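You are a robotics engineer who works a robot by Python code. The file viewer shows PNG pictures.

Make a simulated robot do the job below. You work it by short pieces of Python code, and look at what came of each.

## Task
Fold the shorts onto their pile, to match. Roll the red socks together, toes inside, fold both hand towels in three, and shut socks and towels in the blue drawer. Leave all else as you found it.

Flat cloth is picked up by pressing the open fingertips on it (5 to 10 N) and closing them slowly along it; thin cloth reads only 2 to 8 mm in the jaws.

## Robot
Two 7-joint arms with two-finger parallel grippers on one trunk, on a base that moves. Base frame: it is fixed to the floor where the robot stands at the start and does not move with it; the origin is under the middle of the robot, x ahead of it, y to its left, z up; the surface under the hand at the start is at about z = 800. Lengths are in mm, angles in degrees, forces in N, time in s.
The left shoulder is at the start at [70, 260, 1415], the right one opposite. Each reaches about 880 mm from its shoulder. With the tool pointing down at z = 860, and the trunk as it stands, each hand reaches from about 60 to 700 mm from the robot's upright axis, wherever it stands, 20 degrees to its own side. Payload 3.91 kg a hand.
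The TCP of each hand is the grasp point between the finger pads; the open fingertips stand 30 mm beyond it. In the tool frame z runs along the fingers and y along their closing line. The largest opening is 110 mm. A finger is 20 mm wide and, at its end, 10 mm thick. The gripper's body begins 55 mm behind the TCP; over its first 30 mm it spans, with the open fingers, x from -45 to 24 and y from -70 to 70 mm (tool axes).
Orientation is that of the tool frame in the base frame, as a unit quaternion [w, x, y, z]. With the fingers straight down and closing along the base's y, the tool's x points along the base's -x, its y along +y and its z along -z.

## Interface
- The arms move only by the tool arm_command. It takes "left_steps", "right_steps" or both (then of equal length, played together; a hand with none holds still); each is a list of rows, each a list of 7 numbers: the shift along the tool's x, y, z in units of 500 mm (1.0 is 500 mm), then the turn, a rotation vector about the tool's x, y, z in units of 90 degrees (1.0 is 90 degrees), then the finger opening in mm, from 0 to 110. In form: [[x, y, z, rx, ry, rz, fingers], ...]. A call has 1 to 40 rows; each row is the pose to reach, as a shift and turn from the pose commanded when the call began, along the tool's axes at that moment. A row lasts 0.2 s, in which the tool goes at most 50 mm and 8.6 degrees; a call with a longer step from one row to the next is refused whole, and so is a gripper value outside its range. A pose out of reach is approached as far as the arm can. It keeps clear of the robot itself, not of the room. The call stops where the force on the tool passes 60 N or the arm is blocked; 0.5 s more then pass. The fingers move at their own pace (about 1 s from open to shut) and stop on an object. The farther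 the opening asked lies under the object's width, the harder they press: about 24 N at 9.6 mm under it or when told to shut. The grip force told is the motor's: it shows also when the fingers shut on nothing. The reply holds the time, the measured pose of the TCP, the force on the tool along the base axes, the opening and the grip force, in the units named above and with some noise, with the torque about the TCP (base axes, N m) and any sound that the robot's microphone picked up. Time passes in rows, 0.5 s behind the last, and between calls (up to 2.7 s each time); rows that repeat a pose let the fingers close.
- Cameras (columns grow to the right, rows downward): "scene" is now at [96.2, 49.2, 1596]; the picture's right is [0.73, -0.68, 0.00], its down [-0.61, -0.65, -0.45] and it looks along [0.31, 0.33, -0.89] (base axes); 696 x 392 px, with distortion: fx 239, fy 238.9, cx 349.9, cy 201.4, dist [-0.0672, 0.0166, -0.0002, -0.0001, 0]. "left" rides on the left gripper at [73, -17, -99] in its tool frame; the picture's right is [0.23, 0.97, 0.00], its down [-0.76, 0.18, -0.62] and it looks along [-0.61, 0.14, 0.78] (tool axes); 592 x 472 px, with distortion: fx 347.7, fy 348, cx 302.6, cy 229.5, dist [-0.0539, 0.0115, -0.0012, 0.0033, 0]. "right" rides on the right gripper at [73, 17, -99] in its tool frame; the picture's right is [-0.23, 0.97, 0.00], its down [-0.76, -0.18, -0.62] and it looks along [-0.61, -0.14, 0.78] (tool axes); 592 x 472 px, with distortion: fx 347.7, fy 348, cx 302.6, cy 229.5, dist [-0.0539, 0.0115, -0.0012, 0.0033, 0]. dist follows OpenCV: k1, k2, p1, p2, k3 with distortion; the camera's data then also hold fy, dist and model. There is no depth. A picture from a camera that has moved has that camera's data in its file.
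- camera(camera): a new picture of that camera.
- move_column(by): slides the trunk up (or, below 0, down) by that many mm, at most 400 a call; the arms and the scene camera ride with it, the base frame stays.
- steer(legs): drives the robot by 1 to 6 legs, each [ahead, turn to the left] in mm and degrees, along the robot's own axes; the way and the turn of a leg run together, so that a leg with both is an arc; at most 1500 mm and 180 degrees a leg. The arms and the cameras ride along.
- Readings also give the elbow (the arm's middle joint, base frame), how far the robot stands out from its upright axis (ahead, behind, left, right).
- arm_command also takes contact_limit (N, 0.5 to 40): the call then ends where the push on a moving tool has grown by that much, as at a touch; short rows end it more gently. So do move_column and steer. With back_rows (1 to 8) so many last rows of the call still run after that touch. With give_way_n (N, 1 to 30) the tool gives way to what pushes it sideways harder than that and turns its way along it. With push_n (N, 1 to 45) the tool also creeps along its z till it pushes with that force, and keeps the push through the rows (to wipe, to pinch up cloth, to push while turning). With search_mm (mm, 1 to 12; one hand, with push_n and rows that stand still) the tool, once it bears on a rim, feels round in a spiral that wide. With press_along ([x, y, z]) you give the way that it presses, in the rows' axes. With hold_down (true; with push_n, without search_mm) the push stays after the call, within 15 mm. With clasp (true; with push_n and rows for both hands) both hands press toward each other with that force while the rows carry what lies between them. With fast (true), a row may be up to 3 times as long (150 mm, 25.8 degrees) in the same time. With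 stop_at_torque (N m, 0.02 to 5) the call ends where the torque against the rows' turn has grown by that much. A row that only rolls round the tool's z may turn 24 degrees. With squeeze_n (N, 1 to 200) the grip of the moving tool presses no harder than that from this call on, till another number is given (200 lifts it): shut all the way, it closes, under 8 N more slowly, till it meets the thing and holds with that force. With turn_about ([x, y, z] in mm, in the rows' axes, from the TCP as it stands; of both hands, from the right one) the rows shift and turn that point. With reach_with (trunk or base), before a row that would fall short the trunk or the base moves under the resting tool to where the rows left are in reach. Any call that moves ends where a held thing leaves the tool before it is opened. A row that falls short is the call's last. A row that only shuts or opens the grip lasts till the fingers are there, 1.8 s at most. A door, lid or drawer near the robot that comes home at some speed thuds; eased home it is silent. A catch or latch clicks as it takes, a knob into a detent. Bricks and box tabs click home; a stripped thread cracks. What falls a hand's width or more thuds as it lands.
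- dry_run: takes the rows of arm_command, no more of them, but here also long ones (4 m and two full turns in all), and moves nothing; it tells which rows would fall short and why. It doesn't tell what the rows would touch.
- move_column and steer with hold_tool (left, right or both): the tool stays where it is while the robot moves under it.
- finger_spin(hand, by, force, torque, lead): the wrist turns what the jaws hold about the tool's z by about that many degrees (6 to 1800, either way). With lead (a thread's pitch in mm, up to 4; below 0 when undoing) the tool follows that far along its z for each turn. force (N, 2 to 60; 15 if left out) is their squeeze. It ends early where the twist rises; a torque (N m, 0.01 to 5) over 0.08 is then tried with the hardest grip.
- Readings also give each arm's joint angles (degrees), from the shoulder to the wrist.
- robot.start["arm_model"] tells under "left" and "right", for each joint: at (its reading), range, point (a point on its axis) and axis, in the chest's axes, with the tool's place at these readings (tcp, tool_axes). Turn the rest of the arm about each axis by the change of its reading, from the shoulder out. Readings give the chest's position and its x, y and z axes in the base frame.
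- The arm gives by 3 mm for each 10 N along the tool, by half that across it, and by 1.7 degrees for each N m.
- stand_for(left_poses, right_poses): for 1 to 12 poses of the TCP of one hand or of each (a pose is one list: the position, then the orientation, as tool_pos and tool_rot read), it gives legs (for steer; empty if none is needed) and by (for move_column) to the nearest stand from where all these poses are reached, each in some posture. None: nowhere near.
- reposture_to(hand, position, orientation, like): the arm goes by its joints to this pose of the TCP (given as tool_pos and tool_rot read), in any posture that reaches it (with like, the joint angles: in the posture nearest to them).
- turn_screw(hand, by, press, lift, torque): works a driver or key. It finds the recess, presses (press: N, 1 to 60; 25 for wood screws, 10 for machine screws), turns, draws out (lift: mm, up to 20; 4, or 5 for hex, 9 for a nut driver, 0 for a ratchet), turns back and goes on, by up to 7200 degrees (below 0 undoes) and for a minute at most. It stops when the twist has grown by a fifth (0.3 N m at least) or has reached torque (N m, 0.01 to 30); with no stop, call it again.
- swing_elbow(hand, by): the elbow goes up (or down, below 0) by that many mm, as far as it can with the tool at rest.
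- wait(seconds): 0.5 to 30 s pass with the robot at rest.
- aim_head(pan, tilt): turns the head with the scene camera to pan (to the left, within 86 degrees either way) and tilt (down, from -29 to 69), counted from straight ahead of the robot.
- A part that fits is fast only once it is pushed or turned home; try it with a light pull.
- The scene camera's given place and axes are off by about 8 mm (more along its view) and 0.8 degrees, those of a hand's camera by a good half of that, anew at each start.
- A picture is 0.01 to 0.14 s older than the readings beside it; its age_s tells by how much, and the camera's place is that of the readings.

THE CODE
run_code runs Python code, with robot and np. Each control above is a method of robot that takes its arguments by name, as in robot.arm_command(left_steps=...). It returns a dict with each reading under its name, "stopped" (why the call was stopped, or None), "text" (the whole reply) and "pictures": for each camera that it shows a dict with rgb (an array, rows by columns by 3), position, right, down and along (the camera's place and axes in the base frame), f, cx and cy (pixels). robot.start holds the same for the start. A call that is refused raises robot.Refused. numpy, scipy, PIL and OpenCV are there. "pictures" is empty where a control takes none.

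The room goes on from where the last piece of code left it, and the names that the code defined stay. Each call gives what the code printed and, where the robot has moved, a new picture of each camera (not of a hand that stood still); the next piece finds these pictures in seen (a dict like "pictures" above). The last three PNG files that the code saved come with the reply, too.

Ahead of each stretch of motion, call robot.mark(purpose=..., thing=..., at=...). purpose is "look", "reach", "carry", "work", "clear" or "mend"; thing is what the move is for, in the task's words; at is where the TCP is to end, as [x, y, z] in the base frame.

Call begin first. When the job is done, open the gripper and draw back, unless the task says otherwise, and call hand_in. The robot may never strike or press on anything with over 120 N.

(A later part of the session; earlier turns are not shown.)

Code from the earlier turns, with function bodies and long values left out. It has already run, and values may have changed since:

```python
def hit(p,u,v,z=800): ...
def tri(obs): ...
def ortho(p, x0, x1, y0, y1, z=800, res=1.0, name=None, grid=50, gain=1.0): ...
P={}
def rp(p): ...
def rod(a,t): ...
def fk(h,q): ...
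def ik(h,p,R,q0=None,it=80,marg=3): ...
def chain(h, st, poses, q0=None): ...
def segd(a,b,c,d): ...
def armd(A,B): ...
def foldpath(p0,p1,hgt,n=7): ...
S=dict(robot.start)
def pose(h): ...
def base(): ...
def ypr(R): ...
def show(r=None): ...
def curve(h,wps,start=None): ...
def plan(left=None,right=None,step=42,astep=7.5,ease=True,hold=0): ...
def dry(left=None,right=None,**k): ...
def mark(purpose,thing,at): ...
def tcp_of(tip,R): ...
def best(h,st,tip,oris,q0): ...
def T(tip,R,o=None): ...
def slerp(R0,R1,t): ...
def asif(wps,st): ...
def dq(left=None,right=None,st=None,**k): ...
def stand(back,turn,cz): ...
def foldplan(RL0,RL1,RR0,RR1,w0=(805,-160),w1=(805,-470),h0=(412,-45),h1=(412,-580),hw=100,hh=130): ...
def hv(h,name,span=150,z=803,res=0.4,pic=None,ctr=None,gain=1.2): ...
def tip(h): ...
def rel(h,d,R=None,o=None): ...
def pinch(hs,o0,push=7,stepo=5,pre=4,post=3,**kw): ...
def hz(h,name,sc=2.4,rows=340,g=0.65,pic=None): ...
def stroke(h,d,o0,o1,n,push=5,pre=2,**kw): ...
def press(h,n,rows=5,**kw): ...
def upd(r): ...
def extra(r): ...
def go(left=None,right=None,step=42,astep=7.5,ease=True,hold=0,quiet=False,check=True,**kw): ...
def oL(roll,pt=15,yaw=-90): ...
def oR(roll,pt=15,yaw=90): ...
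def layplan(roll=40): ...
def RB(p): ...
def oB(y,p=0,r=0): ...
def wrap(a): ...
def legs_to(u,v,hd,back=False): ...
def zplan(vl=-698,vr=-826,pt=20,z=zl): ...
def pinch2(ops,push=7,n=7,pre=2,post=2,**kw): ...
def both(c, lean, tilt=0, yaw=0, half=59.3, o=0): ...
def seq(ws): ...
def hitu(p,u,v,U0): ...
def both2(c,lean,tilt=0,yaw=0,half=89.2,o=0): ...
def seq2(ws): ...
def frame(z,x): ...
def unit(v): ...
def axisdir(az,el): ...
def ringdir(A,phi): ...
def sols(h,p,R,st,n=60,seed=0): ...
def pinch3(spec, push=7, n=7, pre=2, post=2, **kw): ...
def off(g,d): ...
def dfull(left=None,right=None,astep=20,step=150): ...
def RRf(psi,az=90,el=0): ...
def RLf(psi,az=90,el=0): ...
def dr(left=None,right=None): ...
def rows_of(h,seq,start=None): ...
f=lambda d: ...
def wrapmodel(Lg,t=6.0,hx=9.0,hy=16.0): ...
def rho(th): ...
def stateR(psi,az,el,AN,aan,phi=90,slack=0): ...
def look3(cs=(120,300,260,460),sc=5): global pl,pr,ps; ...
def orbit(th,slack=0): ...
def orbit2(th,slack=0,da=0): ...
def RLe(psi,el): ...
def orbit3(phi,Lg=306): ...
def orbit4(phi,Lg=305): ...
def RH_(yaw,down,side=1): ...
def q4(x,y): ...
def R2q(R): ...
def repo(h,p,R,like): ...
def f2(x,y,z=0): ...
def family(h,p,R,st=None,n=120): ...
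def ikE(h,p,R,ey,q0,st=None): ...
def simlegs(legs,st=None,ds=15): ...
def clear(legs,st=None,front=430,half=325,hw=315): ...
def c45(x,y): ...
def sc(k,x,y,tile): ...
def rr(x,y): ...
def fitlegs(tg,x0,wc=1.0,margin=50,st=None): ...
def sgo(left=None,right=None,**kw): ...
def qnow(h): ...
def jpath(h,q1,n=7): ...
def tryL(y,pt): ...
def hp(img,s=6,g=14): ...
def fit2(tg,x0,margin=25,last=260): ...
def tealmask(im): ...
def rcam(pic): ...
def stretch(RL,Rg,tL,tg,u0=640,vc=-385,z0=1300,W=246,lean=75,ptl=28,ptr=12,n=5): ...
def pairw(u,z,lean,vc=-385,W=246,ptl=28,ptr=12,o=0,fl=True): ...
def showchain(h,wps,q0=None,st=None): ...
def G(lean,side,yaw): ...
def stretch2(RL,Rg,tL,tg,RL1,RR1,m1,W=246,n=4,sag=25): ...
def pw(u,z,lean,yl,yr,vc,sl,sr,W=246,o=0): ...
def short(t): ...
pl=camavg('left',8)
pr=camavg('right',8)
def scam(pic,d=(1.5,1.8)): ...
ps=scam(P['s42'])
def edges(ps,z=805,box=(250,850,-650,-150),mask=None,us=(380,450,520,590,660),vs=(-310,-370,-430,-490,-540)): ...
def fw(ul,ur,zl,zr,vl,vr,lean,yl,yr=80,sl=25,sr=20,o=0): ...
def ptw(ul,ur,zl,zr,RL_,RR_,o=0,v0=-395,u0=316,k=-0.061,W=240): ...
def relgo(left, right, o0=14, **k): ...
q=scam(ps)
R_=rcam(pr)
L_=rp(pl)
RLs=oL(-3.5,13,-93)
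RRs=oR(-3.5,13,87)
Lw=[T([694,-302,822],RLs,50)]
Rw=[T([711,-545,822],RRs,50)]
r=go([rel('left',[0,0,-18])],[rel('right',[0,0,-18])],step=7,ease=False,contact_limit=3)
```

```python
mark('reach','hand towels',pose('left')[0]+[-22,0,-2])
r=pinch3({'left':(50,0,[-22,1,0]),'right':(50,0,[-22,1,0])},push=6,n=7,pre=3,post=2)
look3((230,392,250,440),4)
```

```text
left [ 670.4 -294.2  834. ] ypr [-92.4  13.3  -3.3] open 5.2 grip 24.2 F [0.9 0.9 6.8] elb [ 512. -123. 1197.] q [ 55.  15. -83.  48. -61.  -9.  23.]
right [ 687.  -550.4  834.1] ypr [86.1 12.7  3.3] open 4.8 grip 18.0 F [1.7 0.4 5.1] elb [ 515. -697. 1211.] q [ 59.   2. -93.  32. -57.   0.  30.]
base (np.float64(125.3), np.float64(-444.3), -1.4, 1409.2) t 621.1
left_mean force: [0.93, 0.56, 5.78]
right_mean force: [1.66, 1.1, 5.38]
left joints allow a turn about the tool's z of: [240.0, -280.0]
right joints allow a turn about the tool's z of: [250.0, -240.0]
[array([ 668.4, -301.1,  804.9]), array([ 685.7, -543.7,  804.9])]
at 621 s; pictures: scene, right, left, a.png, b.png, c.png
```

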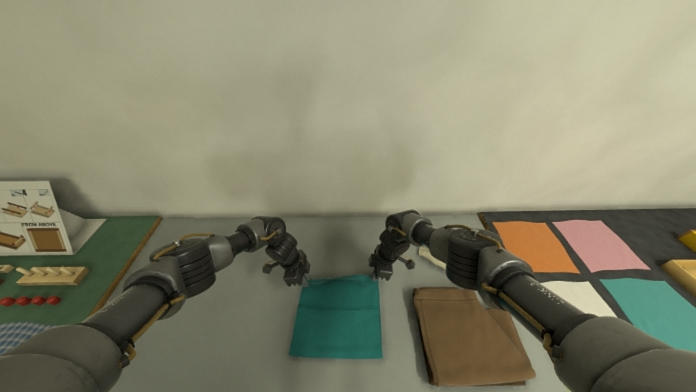

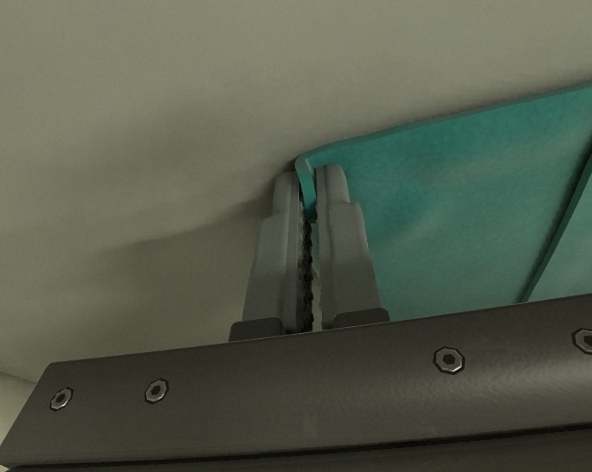

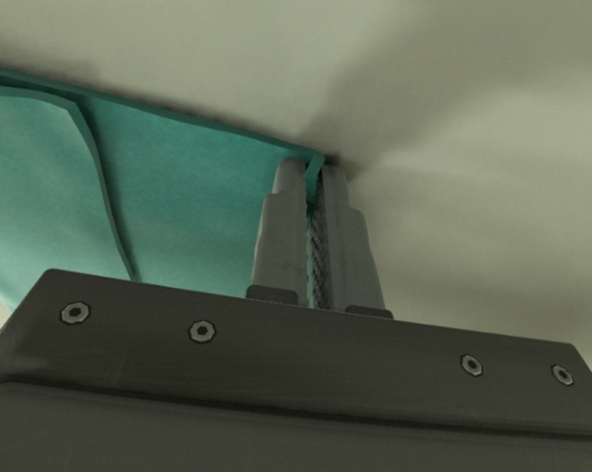

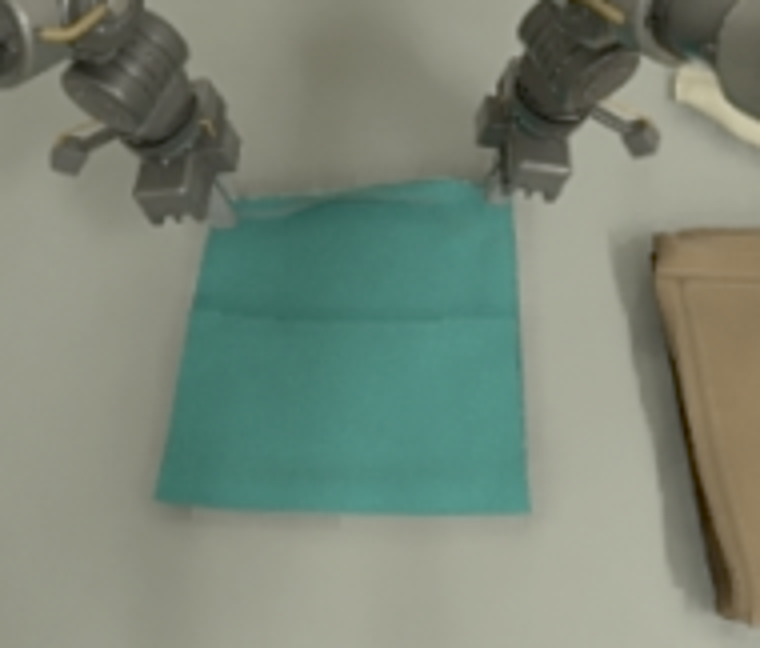

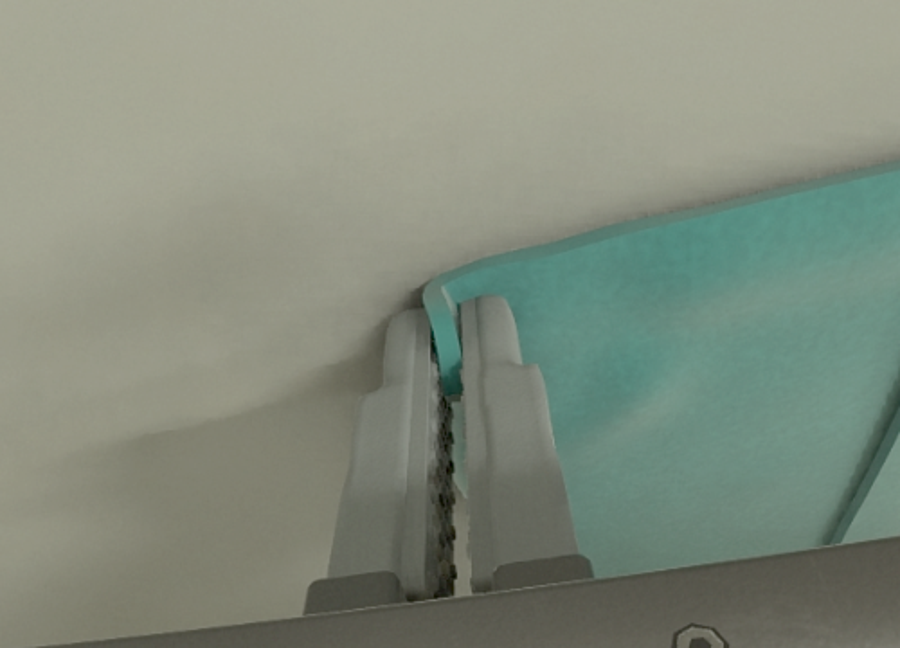

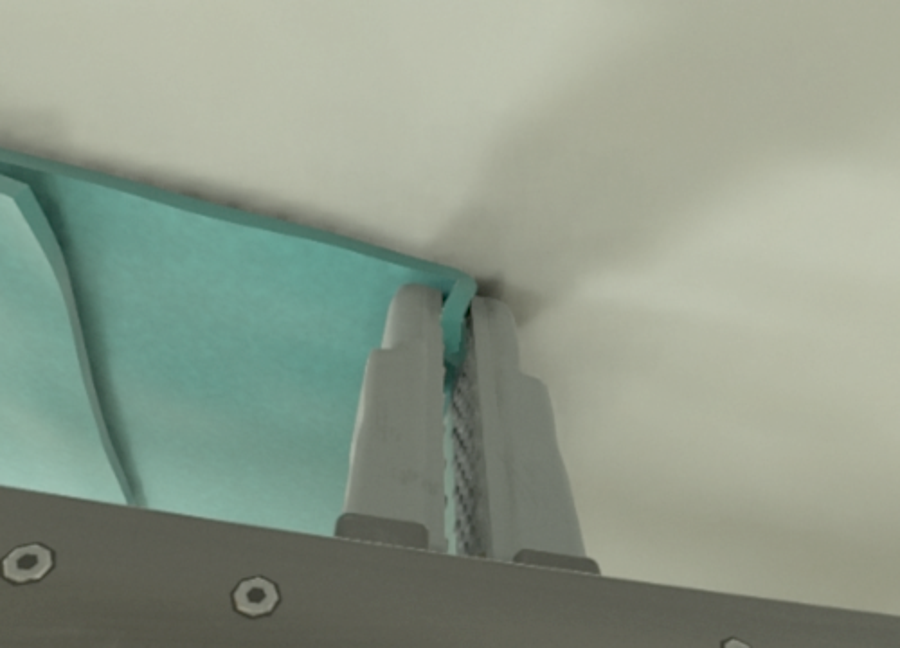

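```python
def arc2(tl,tr,cl,cr,zend,leans,yl=-93,yr=87,pt=13,k=-0.061,shr=0.92,angs=(35,65,95,125,150),z0=806,inw=1.5):
    L=[];Rr=[]
    for a,ln in zip(list(angs)+[180],leans):
        for t,c,out,f,sg in((tl,cl,L,lambda ln:oL(ln,pt,yl),-1),(tr,cr,Rr,lambda ln:oR(ln,pt,yr),1)):
            r_=t[0]-c; u=c+r_*np.cos(np.radians(a))*(1 if a==180 else 0.97); z=zend if a==180 else max(z0+(zend-z0)*a/180*0.5+shr*r_*np.sin(np.radians(a)),z0+15)
            out.append(T([u,t[1]+k*(u-t[0])+sg*inw,z],f(ln),0))
    return L,Rr
L,Rr=arc2(tip('left'),tip('right'),591,579,834,[0,6,13,20,26,30])
for a,b in zip(L,Rr): print((a[0]+30*a[1][:,2]).round(),(b[0]+30*b[1][:,2]).round())
print(short(dq(L,Rr)))
mark('work','hand towels',L[-1][0])
sgo(L,Rr,step=26,astep=6)
look3((250,392,250,440),6)
```

```text
[ 653. -302.  850.] [ 664. -541.  865.]
[ 623. -300.  876.] [ 623. -538.  900.]
[ 584. -297.  884.] [ 570. -535.  911.]
[ 548. -295.  874.] [ 520. -532.  896.]
[ 526. -294.  853.] [ 489. -530.  867.]
[ 514. -293.  834.] [ 472. -529.  834.]
OK /9
left [ 498.  -286.1  856.9] ypr [-99.1   9.4  30.2] open 5.0 grip 23.7 F [-0.3  0.4  0.6] elb [ 358.   36. 1143.] q [ 30.  41. -94. 111.   5. -58.  -4.]
right [ 457.  -537.6  856.5] ypr [ 94.3  12.8 -30.6] open 4.4 grip 16.9 F [ 0.8 -0.4 -0.4] elb [ 448. -838. 1163.] q [  50.   23. -130.  110.   18.  -68.   20.]
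base (np.float64(125.3), np.float64(-444.3), -1.4, 1409.2) t 624.7
left joints allow a turn about the tool's z of: [200.0, -250.0]
right joints allow a turn about the tool's z of: [260.0, -230.0]
at 625 s; pictures: scene, right, left, a.png, b.png, c.png
```

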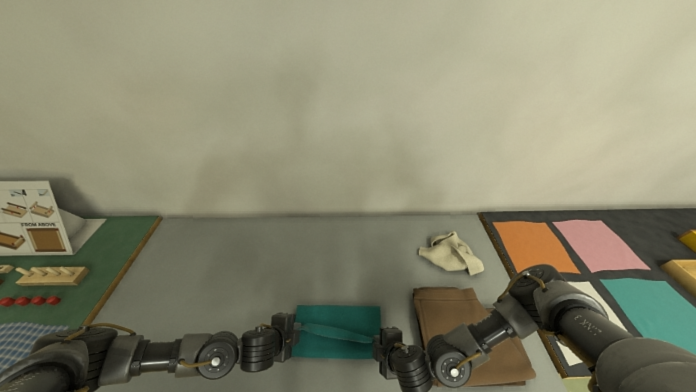

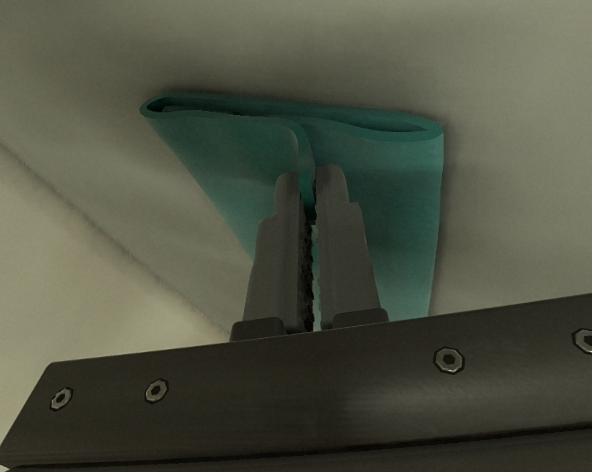

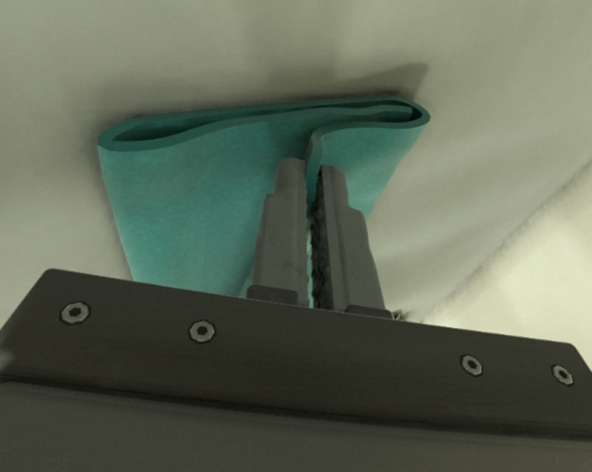

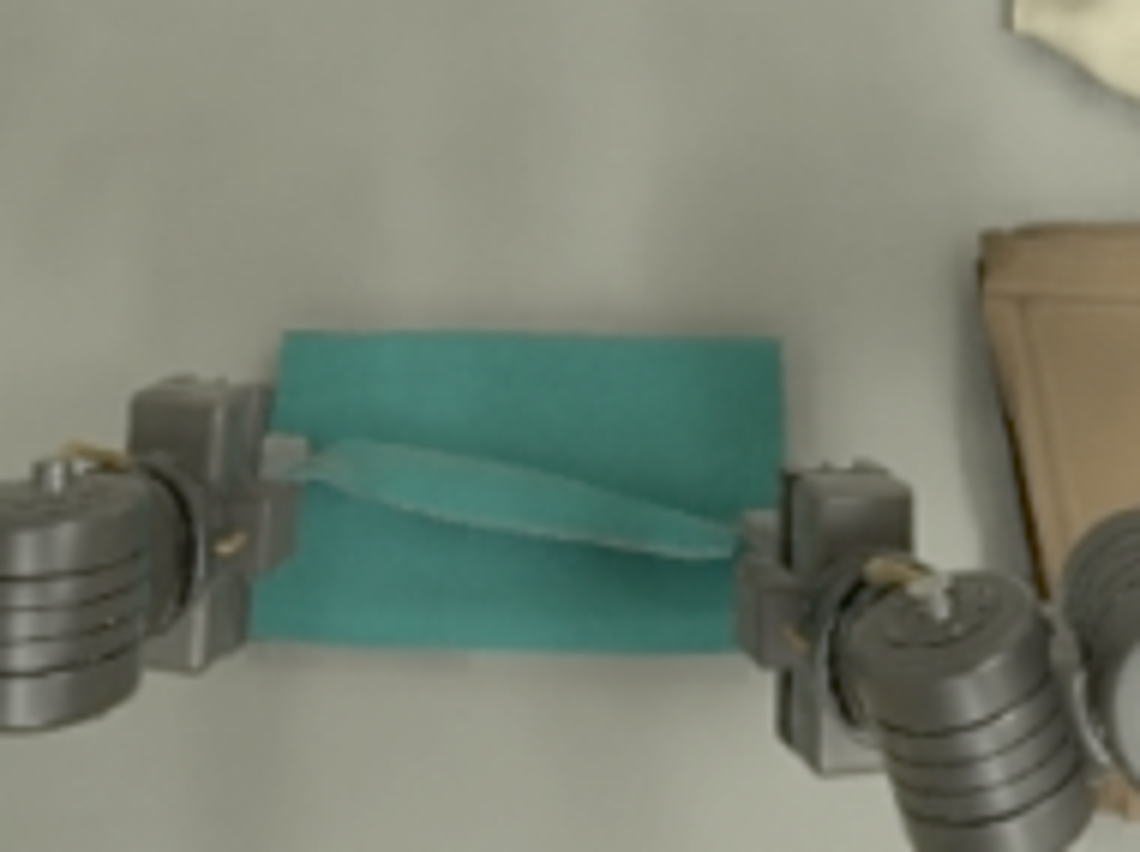

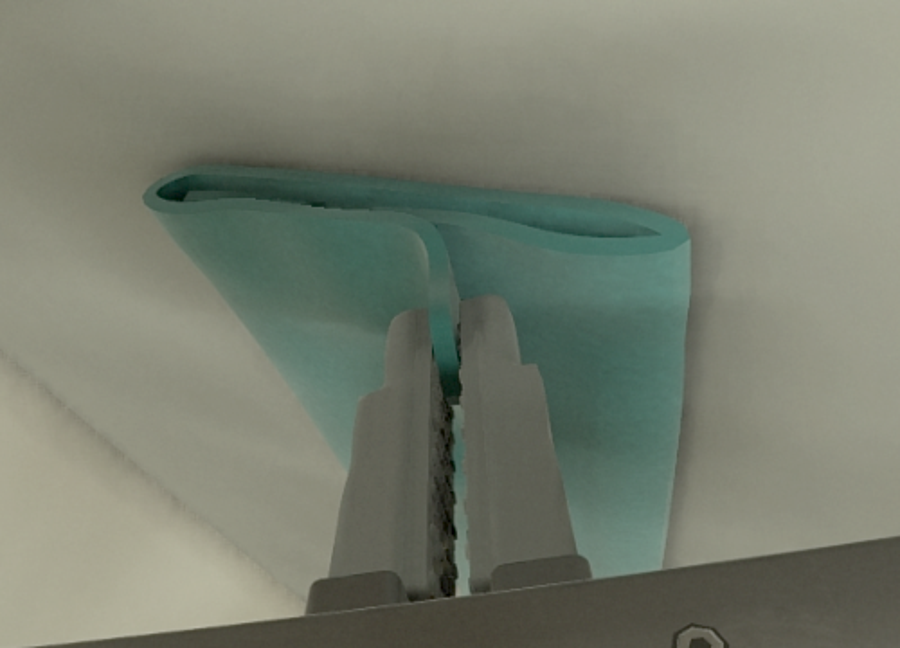

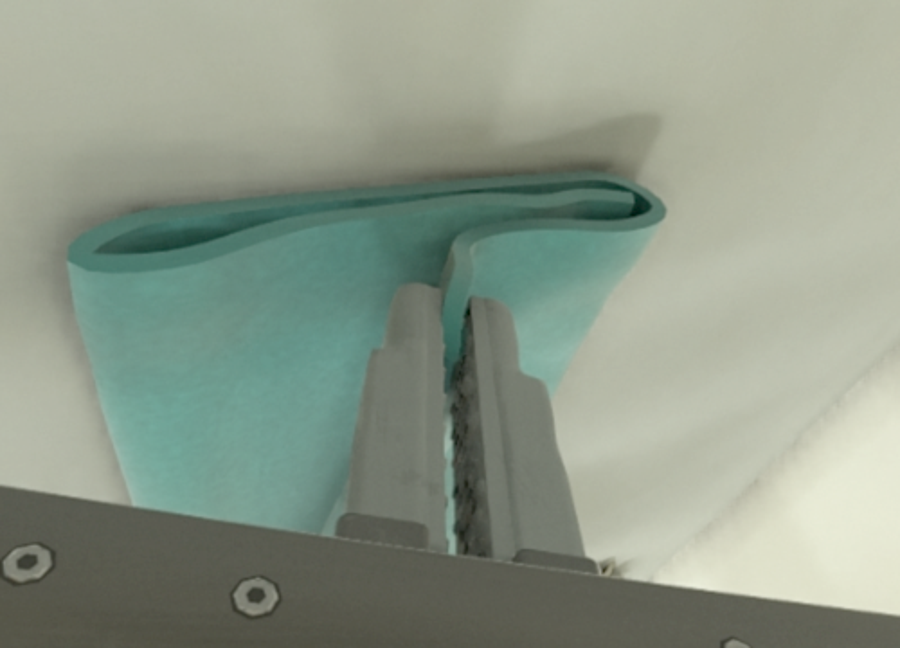

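```python
tl,tr=tip('left'),tip('right')
Lw=[T([488,-291,835],oL(30,13,-93),26),T([450,-289,838],oL(28,13,-93),32),T([425,-292,862],oL(18,12,-93),50),T([440,-298,885],oL(8,10,-93),62)]
Rw=[T([452,-528,835],oR(30,13,87),26),T([424,-526,838],oR(28,13,87),32),T([405,-520,862],oR(18,12,87),50),T([428,-508,885],oR(8,10,87),62)]
print(short(dq(Lw,Rw,step=20)))
mark('clear','hand towels',Lw[-1][0])
r=relgo(Lw,Rw,step=20,o0=16)
look3((270,392,250,440),6)
```

```text
OK /8
left [ 437.2 -292.8  914.1] ypr [-94.5   9.9   8.4] open 63.0 grip 0.0 F [0.  0.3 0.4] elb [ 447.   -5. 1182.] q [ 47.  34. -92. 123. -71. -51.  73.]
right [ 423.4 -513.1  913.9] ypr [88.6 10.2 -8.5] open 62.4 grip 0.1 F [0.4 0.3 0.2] elb [ 159. -736. 1032.] q [ -8.   8. -43. 119.  14. -95. -59.]
base (np.float64(125.3), np.float64(-444.3), -1.4, 1409.5) t 628.9
left joints allow a turn about the tool's z of: [250.0, -100.0]
right joints allow a turn about the tool's z of: [250.0, -130.0]
at 629 s; pictures: scene, right, left, a.png, b.png, c.png
```

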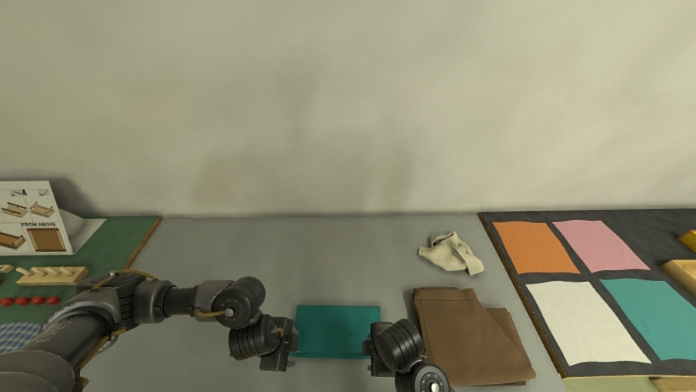

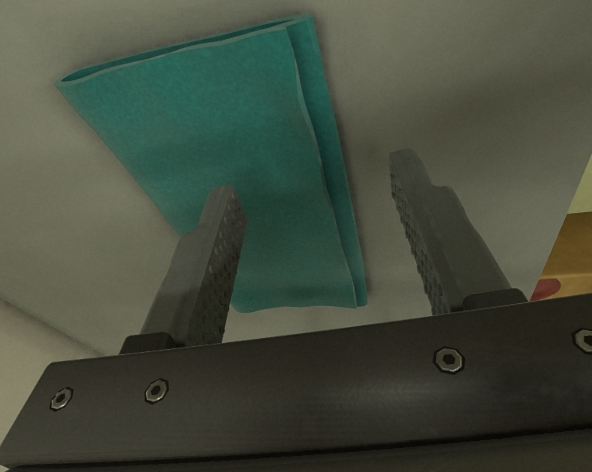

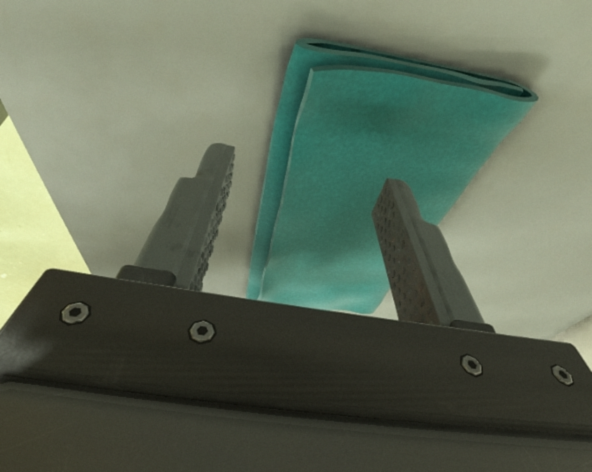

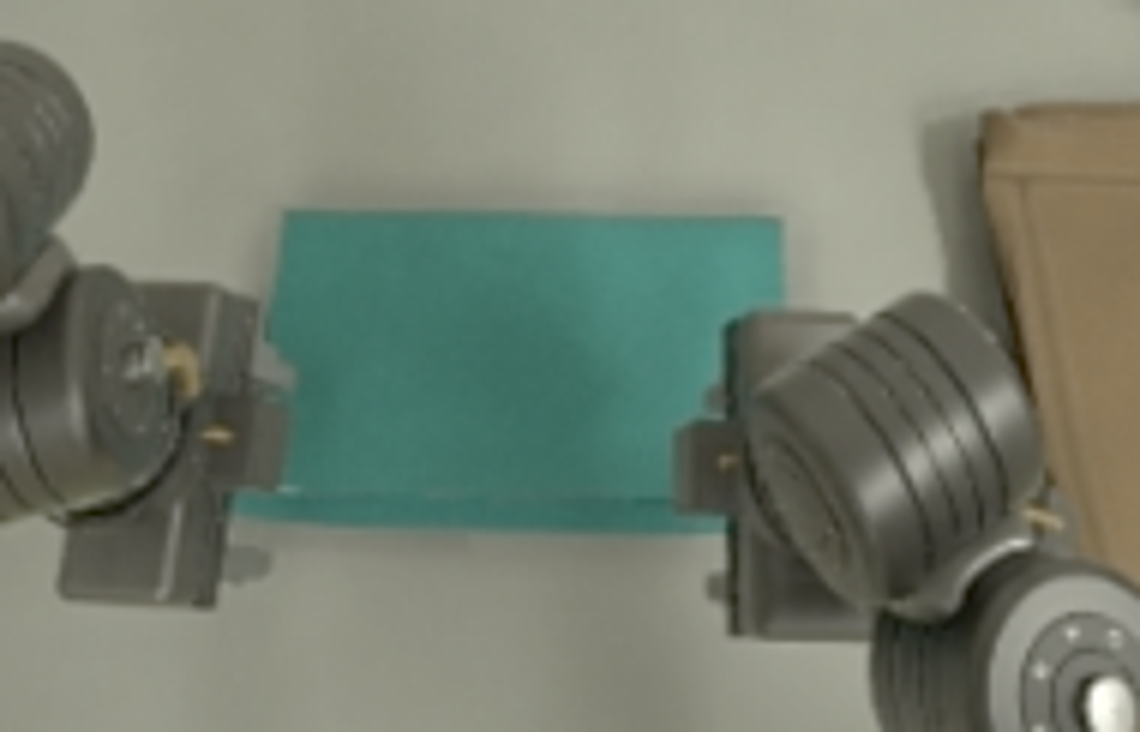

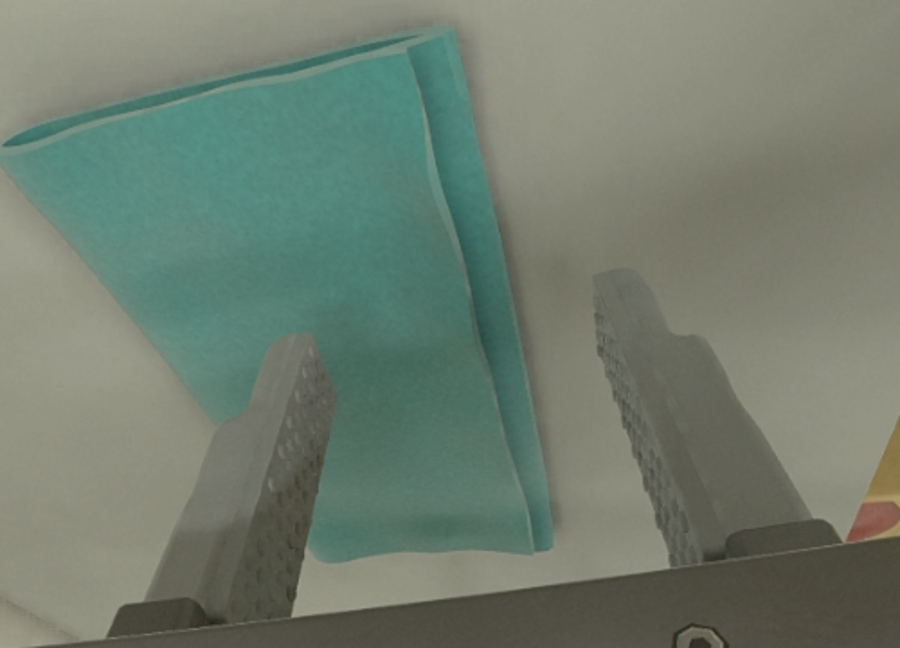

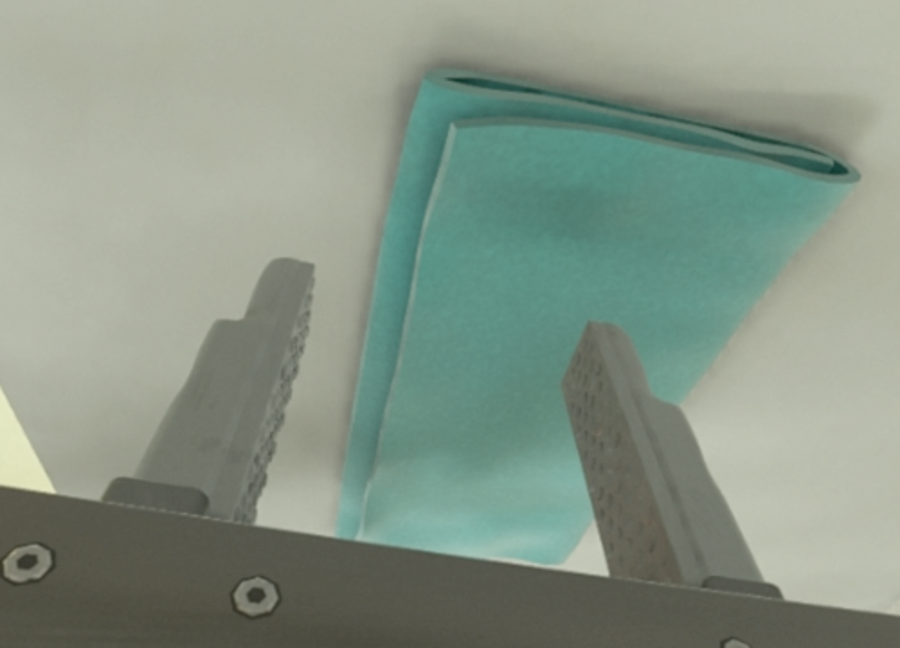

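```python
P['s44'],P['r44'],P['l44']=ps,pr,pl
q=scam(ps); edges(q,z=812,vs=(-310,-370,-430,-490),us=(540,560))
R_=rcam(pr); L_=rp(pl)
print('R',hit(R_,313,17,811).round(),hit(R_,287,27,824).round(),hit(R_,58,84,814).round(),hit(R_,337,130,811).round())
print('L',hit(L_,295,45,811).round(),hit(L_,311,69,824).round(),hit(L_,536,98,814).round(),hit(L_,272,140,811).round())
ortho(rp(P['s23']),-120,330,-180,360,z=615,res=0.6,name='a.png',grid=50,gain=1.4)
```

```text
u 540 v -271 -549 | u 560 v -272 -550 | 
v -310 u 432 587 | v -370 u 429 586 | v -430 u 426 584 | v -490 u 424 581 | 
R [ 424. -549.  811.] [ 434. -551.  824.] [ 577. -554.  814.] [ 425. -486.  811.]
L [ 440. -272.  811.] [ 448. -278.  824.] [ 592. -281.  814.] [ 435. -331.  811.]
at 629 s; pictures: a.png
```

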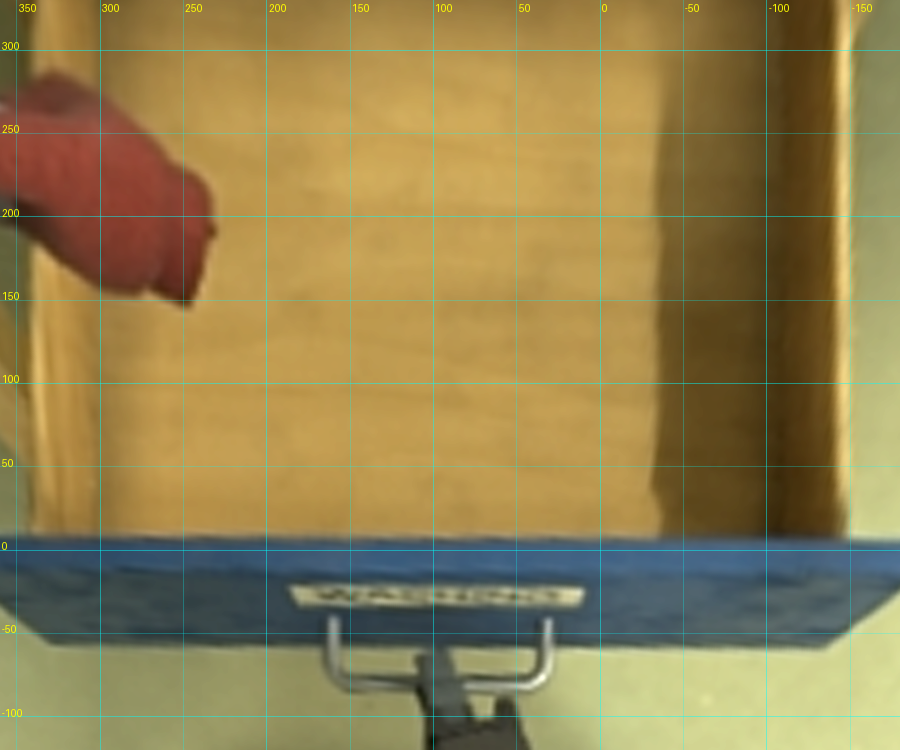

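```python
ortho(rp(P['s30']),-120,330,-180,360,z=625,res=0.6,name='a.png',grid=50,gain=1.5)
def dropw(u,z,vc,lean=0,W=207,pt=8,o=0,yaw=0):
    return T([u,vc+W/2,z],oL(lean,pt,-90+yaw),o),T([u,vc-W/2,z],oR(lean,pt,90+yaw),o)
for st in[(-200,-380,45,1229),(-230,-330,40,1229),(-280,-280,35,1229),(-200,-400,50,1260),(-330,-200,25,1229)]:
  for vc in(50,120):
    out=[]
    for h,i in(('left',0),('right',1)):
        ws=[dropw(150,790,vc)[i],dropw(40,650,vc)[i]]
        res=chain(h,st,[(w[0],w[1]) for w in ws],np.array([50,20,-80,70,-65,-20,30.]))
        out.append([(q_.round().astype(int).tolist(),round(e)) for q_,e,_ in res][-1])
    print(st,vc,out)
```

```text
(-200, -380, 45, 1229) 50 [([61, 17, -90, 48, -67, -7, -16], 0), ([55, -5, -100, 73, -64, -36, 117], 0)]
(-200, -380, 45, 1229) 120 [([70, 9, -131, 33, -47, 29, -5], 0), ([54, -14, -94, 51, -61, -32, 101], 0)]
(-230, -330, 40, 1229) 50 [([58, 21, -88, 61, -67, -12, -5], 0), ([54, -1, -100, 80, -65, -38, 114], 0)]
(-230, -330, 40, 1229) 120 [([56, 18, -69, 37, -72, -19, -30], 0), ([54, -10, -95, 61, -63, -33, 102], 0)]
(-280, -280, 35, 1229) 50 [([57, 19, -87, 63, -67, -15, 3], 0), ([53, 6, -97, 84, -66, -38, 105], 0)]
(-280, -280, 35, 1229) 120 [([59, 20, -84, 48, -67, -10, -11], 0), ([53, -4, -93, 67, -64, -34, 97], 0)]
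(-200, -400, 50, 1260) 50 [([67, -1, -139, 31, -41, 31, 3], 0), ([50, -2, -94, 67, -60, -39, 108], 0)]
(-200, -400, 50, 1260) 120 [([63, -2, -144, 14, -38, 44, -1], 30), ([49, -12, -86, 43, -56, -36, 90], 0)]
(-330, -200, 25, 1229) 50 [([55, 22, -85, 72, -67, -20, 17], 0), ([52, 10, -94, 86, -66, -37, 92], 0)]
(-330, -200, 25, 1229) 120 [([56, 26, -84, 65, -66, -15, 7], 0), ([52, 0, -91, 71, -65, -35, 86], 0)]
at 629 s; pictures: a.png
```

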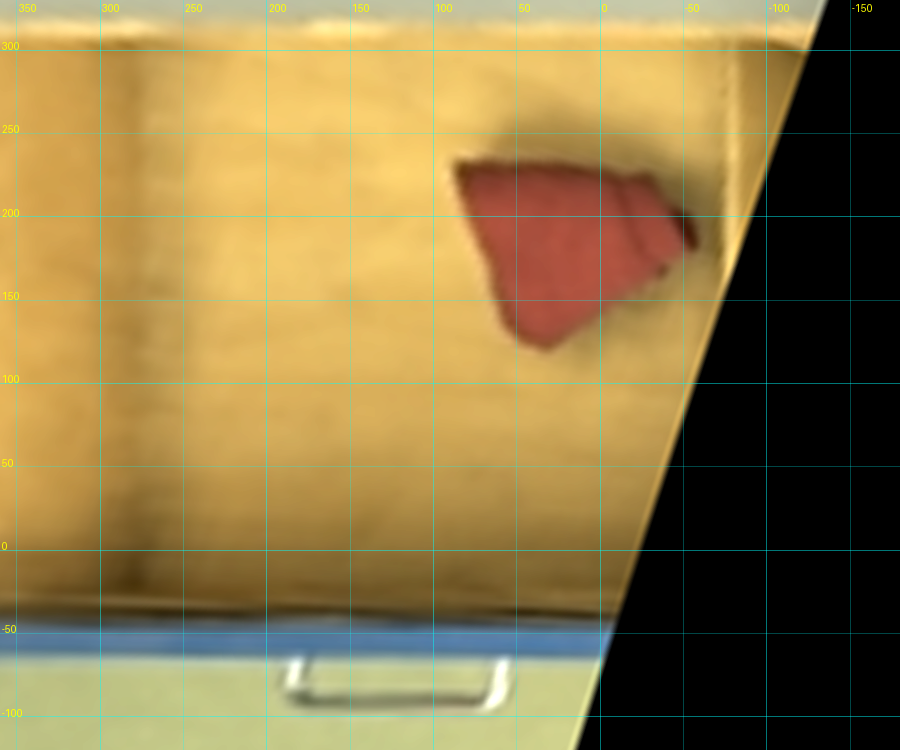

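```python
RLs=oL(-7,9,-93); RRs=oR(-7,9,87)
Lw=[T([520,-306,865],oL(-2,9,-93),62),T([571,-312,832],RLs,62)]; Rw=[T([510,-512,865],oR(-2,9,87),62),T([561,-515,832],RRs,62)]
mark('reach','hand towels',tcp_of([571,-312,810],RLs))
sgo(Lw,Rw,quiet=True)
r=go([rel('left',[0,0,-26])],[rel('right',[0,0,-26])],step=8,ease=False,contact_limit=3)
print(tip('left'),tip('right'))
look3((270,392,250,440),4)
```

```text
Traceback (most recent call last):
  File "code210", line 4, in <module>
    sgo(Lw,Rw,quiet=True)
    ~~~^^^^^^^^^^^^^^^^^^
  File "code171", line 4, in sgo
    if not t.startswith('OK'): raise RuntimeError('dry run: '+t)
                               ^^^^^^^^^^^^^^^^^^^^^^^^^^^^^^^^^
RuntimeError: dry run: right hand : row 5 (row 5: the arm would meet the robot's body; short by 19.0 mm and 1.0 degrees) /5
at 629 s; pictures: scene
```

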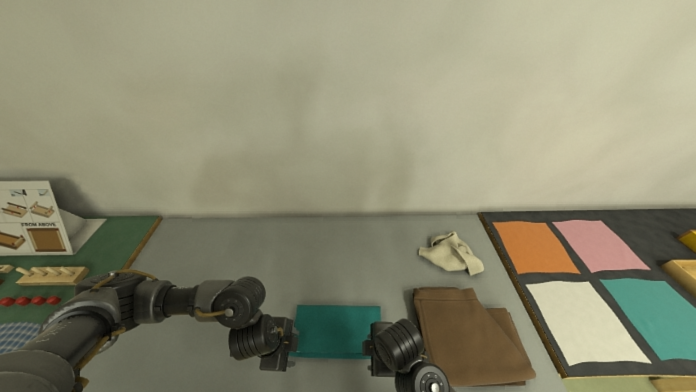

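```python
for pt in(9,14,18,22):
  for mid in(865,885):
    RRs=oR(-7,pt,87)
    Rw=[T([510,-516,mid],oR(-2,pt,87),62),T([561,-518,832],RRs,62),T([561,-518,806],RRs,62),T([540,-518,806],RRs,0)]
    lf=[T([530,-517,880],oR(0,pt,87),0),T([520,-517,985],oR(15,pt,87),0)]
    print(pt,mid,short(dq(None,Rw)),'||',short(dq(None,Rw+lf)))
```

```text
9 865 right  5, 6 (row 5: the arm would meet the robot's body;  38.0 mm and 1.0 ) /6 || right  5, 6 (row 5: the arm would meet the robot's body;  34.0 mm and 2.0 ) /11
9 885 right  5, 6, 7 (row 5: the arm would meet the robot's body;  12.0 mm and 1.0 ) /7 || right  5, 6 (row 5: the arm would meet the robot's body;  29.0 mm and 1.0 ) /11
14 865 right  4, 5, 6 (row 4: the arm would meet the robot's body;  10.0 mm and 1.0 ) /6 || right  4, 5, 6 (row 4: the arm would meet the robot's body;  10.0 mm and 1.0 ) /11
14 885 right  5, 6, 7 (row 5: the arm would meet the robot's body;  24.0 mm and 1.0 ) /7 || right  5, 6 (row 5: the arm would meet the robot's body;  39.0 mm and 2.0 ) /11
18 865 right  4, 5, 6 (row 4: the arm would meet the robot's body;  20.0 mm and 1.0 ) /6 || right  4, 5, 6 (row 4: the arm would meet the robot's body;  18.0 mm and 1.0 ) /11
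18 885 right  5, 6, 7 (row 5: the arm would meet the robot's body;  24.0 mm and 1.0 ) /7 || right  4, 5, 6, 7 (row 4: the arm would meet the robot's body;  9.0 mm and 0.0 ) /11
22 865 right  4, 5, 6 (row 4: the arm would meet the robot's body;  41.0 mm and 3.0 ) /6 || right  4, 5, 6, 7 (row 4: the arm would meet the robot's body;  28.0 mm and 2.0 ) /11
22 885 right  5, 6, 7 (row 5: the arm would meet the robot's body;  36.0 mm and 2.0 ) /7 || right  4, 5, 6, 7 (row 4: the arm would meet the robot's body;  10.0 mm and 1.0 ) /11
at 629 s; pictures: scene
```

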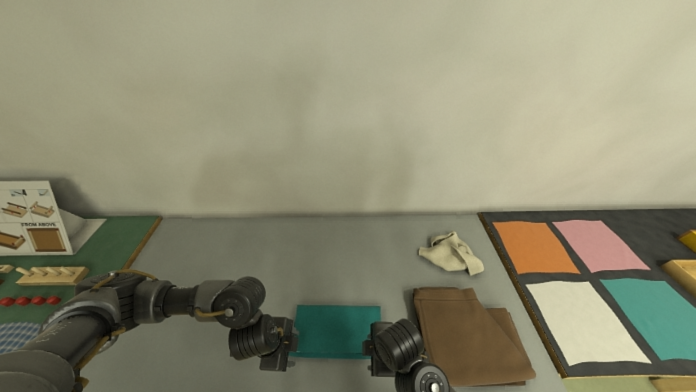

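```python
tp=T([556,-515,885],oR(-4,9,87),62)
for ey in(300,340,380):
    q,e,el=ikE('right',tp[0],tp[1],ey,np.array([55,15,-85,75,-65,-25,45.])); print(ey,q.round(),round(e,1),el.round())
q,e,el=ikE('right',tp[0],tp[1],340,np.array([55,15,-85,75,-65,-25,45.])); jpath('right',q)
for nm,Rw in {'a':[T([470,-520,880],oR(22,12,87),62),T([540,-518,875],oR(10,12,87),62),T([561,-515,832],oR(-7,9,87),62),T([561,-515,806],oR(-7,9,87),62)],
 'b':[T([480,-520,880],oR(0,30,87),62),T([540,-518,875],oR(-2,20,87),62),T([561,-515,832],oR(-7,9,87),62),T([561,-515,806],oR(-7,9,87),62)],
 'c':[T([500,-520,910],oR(-7,12,87),62),T([561,-515,890],oR(-7,9,87),62),T([561,-515,806],oR(-7,9,87),62)]}.items(): print(nm,short(dq(None,Rw)))
```

```text
300 [ 52.  14. -76.  85. -82. -30.  64.] 0.1 [ 368.  324. -226.]
340 [ 59.  15. -88.  87. -73. -23.  68.] 0.0 [ 389.  329. -194.]
380 [ 59.  15. -88.  87. -73. -23.  68.] 0.2 [ 389.  329. -194.]
[ 421. -514.  914.] [88. 10. -8.] elb [ 157. -735. 1032.]
[ 487. -458.  934.] [ 93.  15. -23.] elb [ 227. -742. 1033.]
[ 521. -404.  951.] [100.  21. -31.] elb [ 295. -750. 1048.]
[ 530. -372.  950.] [107.  26. -32.] elb [ 359. -757. 1074.]
[ 530. -379.  932.] [107.  28. -23.] elb [ 417. -765. 1112.]
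[ 538. -430.  913.] [100.  23.  -9.] elb [ 467. -774. 1160.]
[ 558. -520.  915.] [86.  9.  4.] elb [ 506. -782. 1215.]
a right  7, 8 (row 7: the arm would meet the robot's body;  27.0 mm and 6.0 ) /8
b right  7, 8 (row 7: the arm would meet the robot's body;  34.0 mm and 6.0 ) /8
c right  5, 6, 7 (row 5: the arm would meet the robot's body;  19.0 mm and 1.0 ) /7
at 629 s; pictures: scene
```

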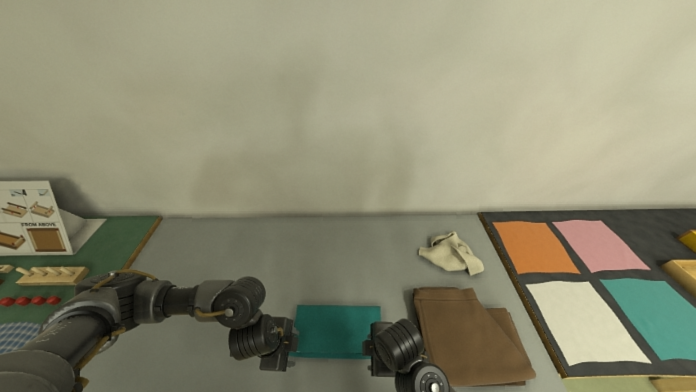

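```python
r=upd(robot.swing_elbow(hand='right',by=130)); show(r)
RLs=oL(-7,9,-93); RRs=oR(-7,9,87)
Lw=[T([520,-306,865],oL(-2,9,-93),62),T([571,-312,832],RLs,62)]; Rw=[T([510,-512,865],oR(-2,9,87),62),T([561,-515,832],RRs,62)]
print(short(dq(Lw+[T([571,-312,806],RLs,62)],Rw+[T([561,-515,806],RRs,62)])))
```

```text
left [ 437.1 -292.7  914.2] ypr [-94.6   9.8   8.4] open 63.0 grip 0.0 F [0.2 0.5 0.3] elb [ 447.   -5. 1182.] q [ 47.  34. -92. 123. -71. -51.  73.]
right [ 423.5 -513.2  913.8] ypr [88.6 10.2 -8.7] open 62.4 grip 0.1 F [ 0.6 -0.3  0.1] elb [ 278. -780. 1048.] q [ 13.  16. -79. 117.  74. -99. -81.]
base (np.float64(125.3), np.float64(-444.3), -1.4, 1409.7) t 630.5
right hand out of reach, approached as far as the arm can: row 1
right  5, 6 (row 5: the arm would meet the robot's body;  22.0 mm and 2.0 ) /6
at 630 s; pictures: scene
```

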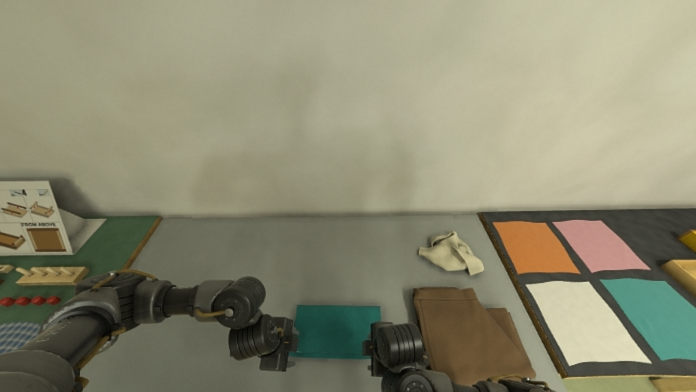

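```python
for pt in(4,0,-4,-8):
    RRs=oR(-7,pt,87)
    Rw=[T([510,-516,870],oR(-2,pt,87),62),T([561,-518,832],RRs,62),T([561,-518,806],RRs,62),T([540,-518,806],RRs,0)]
    lf=[T([530,-517,880],oR(0,pt,87),0),T([520,-517,985],oR(15,pt,87),0)]
    print(pt,short(dq(None,Rw)),'||',short(dq(None,Rw+lf)))
for ln,pt,u in[(35,15,480),(35,30,480),(25,35,450),(40,10,520),(30,20,430)]:
    RRs=oR(-7,9,87)
    Rw=[T([u,-520,880],oR(ln,pt,87),62),T([545,-517,868],oR(5,pt*0.6+4,87),62),T([561,-515,832],RRs,62),T([561,-515,806],RRs,62)]
    print(ln,pt,u,short(dq(None,Rw)))
tp=T([556,-530,890],oR(-4,12,87),62)
q,e,el=ikE('right',tp[0],tp[1],340,np.array([55,15,-85,75,-65,-25,45.])); print(q.round()); jpath('right',q)
```

```text
4 right  5, 6 (row 5: the arm would meet the robot's body;  28.0 mm and 1.0 ) /6 || right  5 (row 5: the arm would meet the robot's body;  20.0 mm and 1.0 ) /11
0 right  5 (row 5: the arm would meet the robot's body;  10.0 mm and 0.0 ) /6 || right  5, 11 (row 5: the arm would meet the robot's body;  12.0 mm and 1.0 ) /11
-4 OK /7 || right  10, 11 (row 10: joint 6 at its end ;  16.0 mm and 2.0 ) /11
-8 OK /7 || right  10, 11 (row 10: joint 6 at its end ;  42.0 mm and 6.0 ) /11
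35 15 480 OK /11
35 30 480 OK /13
25 35 450 right  3, 4, 5, 6, 7, 8, 9, 10, 11, 12 (row 3: the arm would meet the robot's body;  7.0 mm and 7.0 ) /12
40 10 520 right  12, 13 (row 12: the arm would meet the robot's body;  30.0 mm and 6.0 ) /13
30 20 430 OK /11
[ 49.  18. -71.  88. -82. -30.  60.]
[ 421. -514.  914.] [88. 10. -9.] elb [ 275. -780. 1048.]
[ 510. -498.  932.] [ 89.   7. -26.] elb [ 314. -784. 1060.]
[ 569. -464.  950.] [ 94.  11. -38.] elb [ 350. -788. 1076.]
[ 595. -432.  952.] [101.  16. -41.] elb [ 384. -792. 1096.]
[ 595. -426.  937.] [105.  21. -33.] elb [ 416. -795. 1119.]
[ 580. -461.  918.] [ 99.  22. -16.] elb [ 446. -799. 1146.]
[ 558. -536.  919.] [86. 12.  4.] elb [ 472. -802. 1176.]
at 630 s; pictures: scene
```

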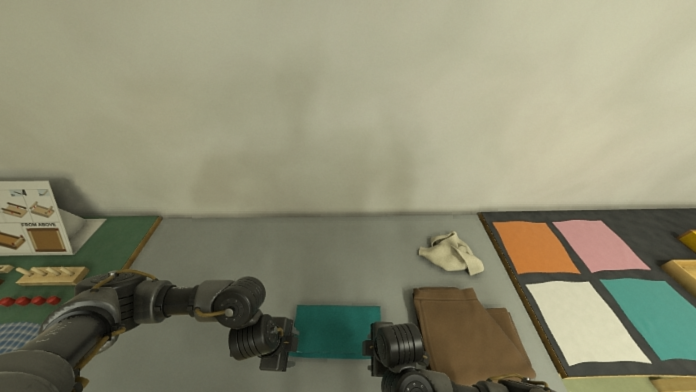

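```python
RLs=oL(-7,9,-93); RRs=oR(-7,9,87)
Lw=[T([480,-302,880],oL(4,9,-93),62),T([550,-310,866],oL(-4,9,-93),62),T([571,-312,834],RLs,62)]
Rw=[T([480,-520,880],oR(35,15,87),62),T([545,-517,868],oR(5,13,87),62),T([561,-515,834],RRs,62)]
mark('reach','hand towels',tcp_of([571,-312,810],RLs))
sgo(Lw,Rw)
r=go([rel('left',[0,0,-28])],[rel('right',[0,0,-28])],step=8,ease=False,contact_limit=3)
print(tip('left'),tip('right'))
look3((270,392,250,440),4)
```

```text
left [ 573.9 -307.1  863.3] ypr [-91.8   9.3  -7.1] open 63.0 grip 0.2 F [0.2 0.2 0.5] elb [ 498.  -72. 1199.] q [ 54.  23. -87.  79. -68. -18.  48.]
right [ 564.  -520.9  863. ] ypr [85.6  8.7  7.6] open 62.4 grip 0.0 F [0.2 0.  0.4] elb [ 462. -756. 1149.] q [ 44.  11. -67.  70. -80. -34.  48.]
base (np.float64(125.3), np.float64(-444.3), -1.4, 1409.2) t 635.4
left joints allow a turn about the tool's z of: [250.0, -130.0]
right joints allow a turn about the tool's z of: [120.0, -260.0]
STOPPED: stopped in row 4 (left hand): the force on the tool changed by as much as was asked; the commanded pose now lies on the row's line, as far along as the tool got
left [ 574.1 -306.8  837.1] ypr [-91.8   9.2  -7.1] open 62.9 grip 0.1 F [0.8 0.3 2.8] elb [ 493.  -82. 1188.] q [ 52.  22. -88.  74. -65. -18.  44.]
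right [ 564.3 -519.9  836.8] ypr [85.7  8.7  7.5] open 62.5 grip 0.2 F [0.2 0.  2.7] elb [ 463. -751. 1149.] q [ 45.  10. -73.  65. -73. -31.  44.]
base (np.float64(125.3), np.float64(-444.3), -1.4, 1409.6) t 637.4
left joints allow a turn about the tool's z of: [240.0, -140.0]
right joints allow a turn about the tool's z of: [140.0, -260.0]
stopped in row 4 (left hand): the force on the tool changed by as much as was asked; the commanded pose now lies on the row's line, as far along as the tool got
[ 570.2 -311.4  807.7] [ 560.7 -515.1  807.4]
at 637 s; pictures: scene, right, left, a.png, b.png, c.png
```

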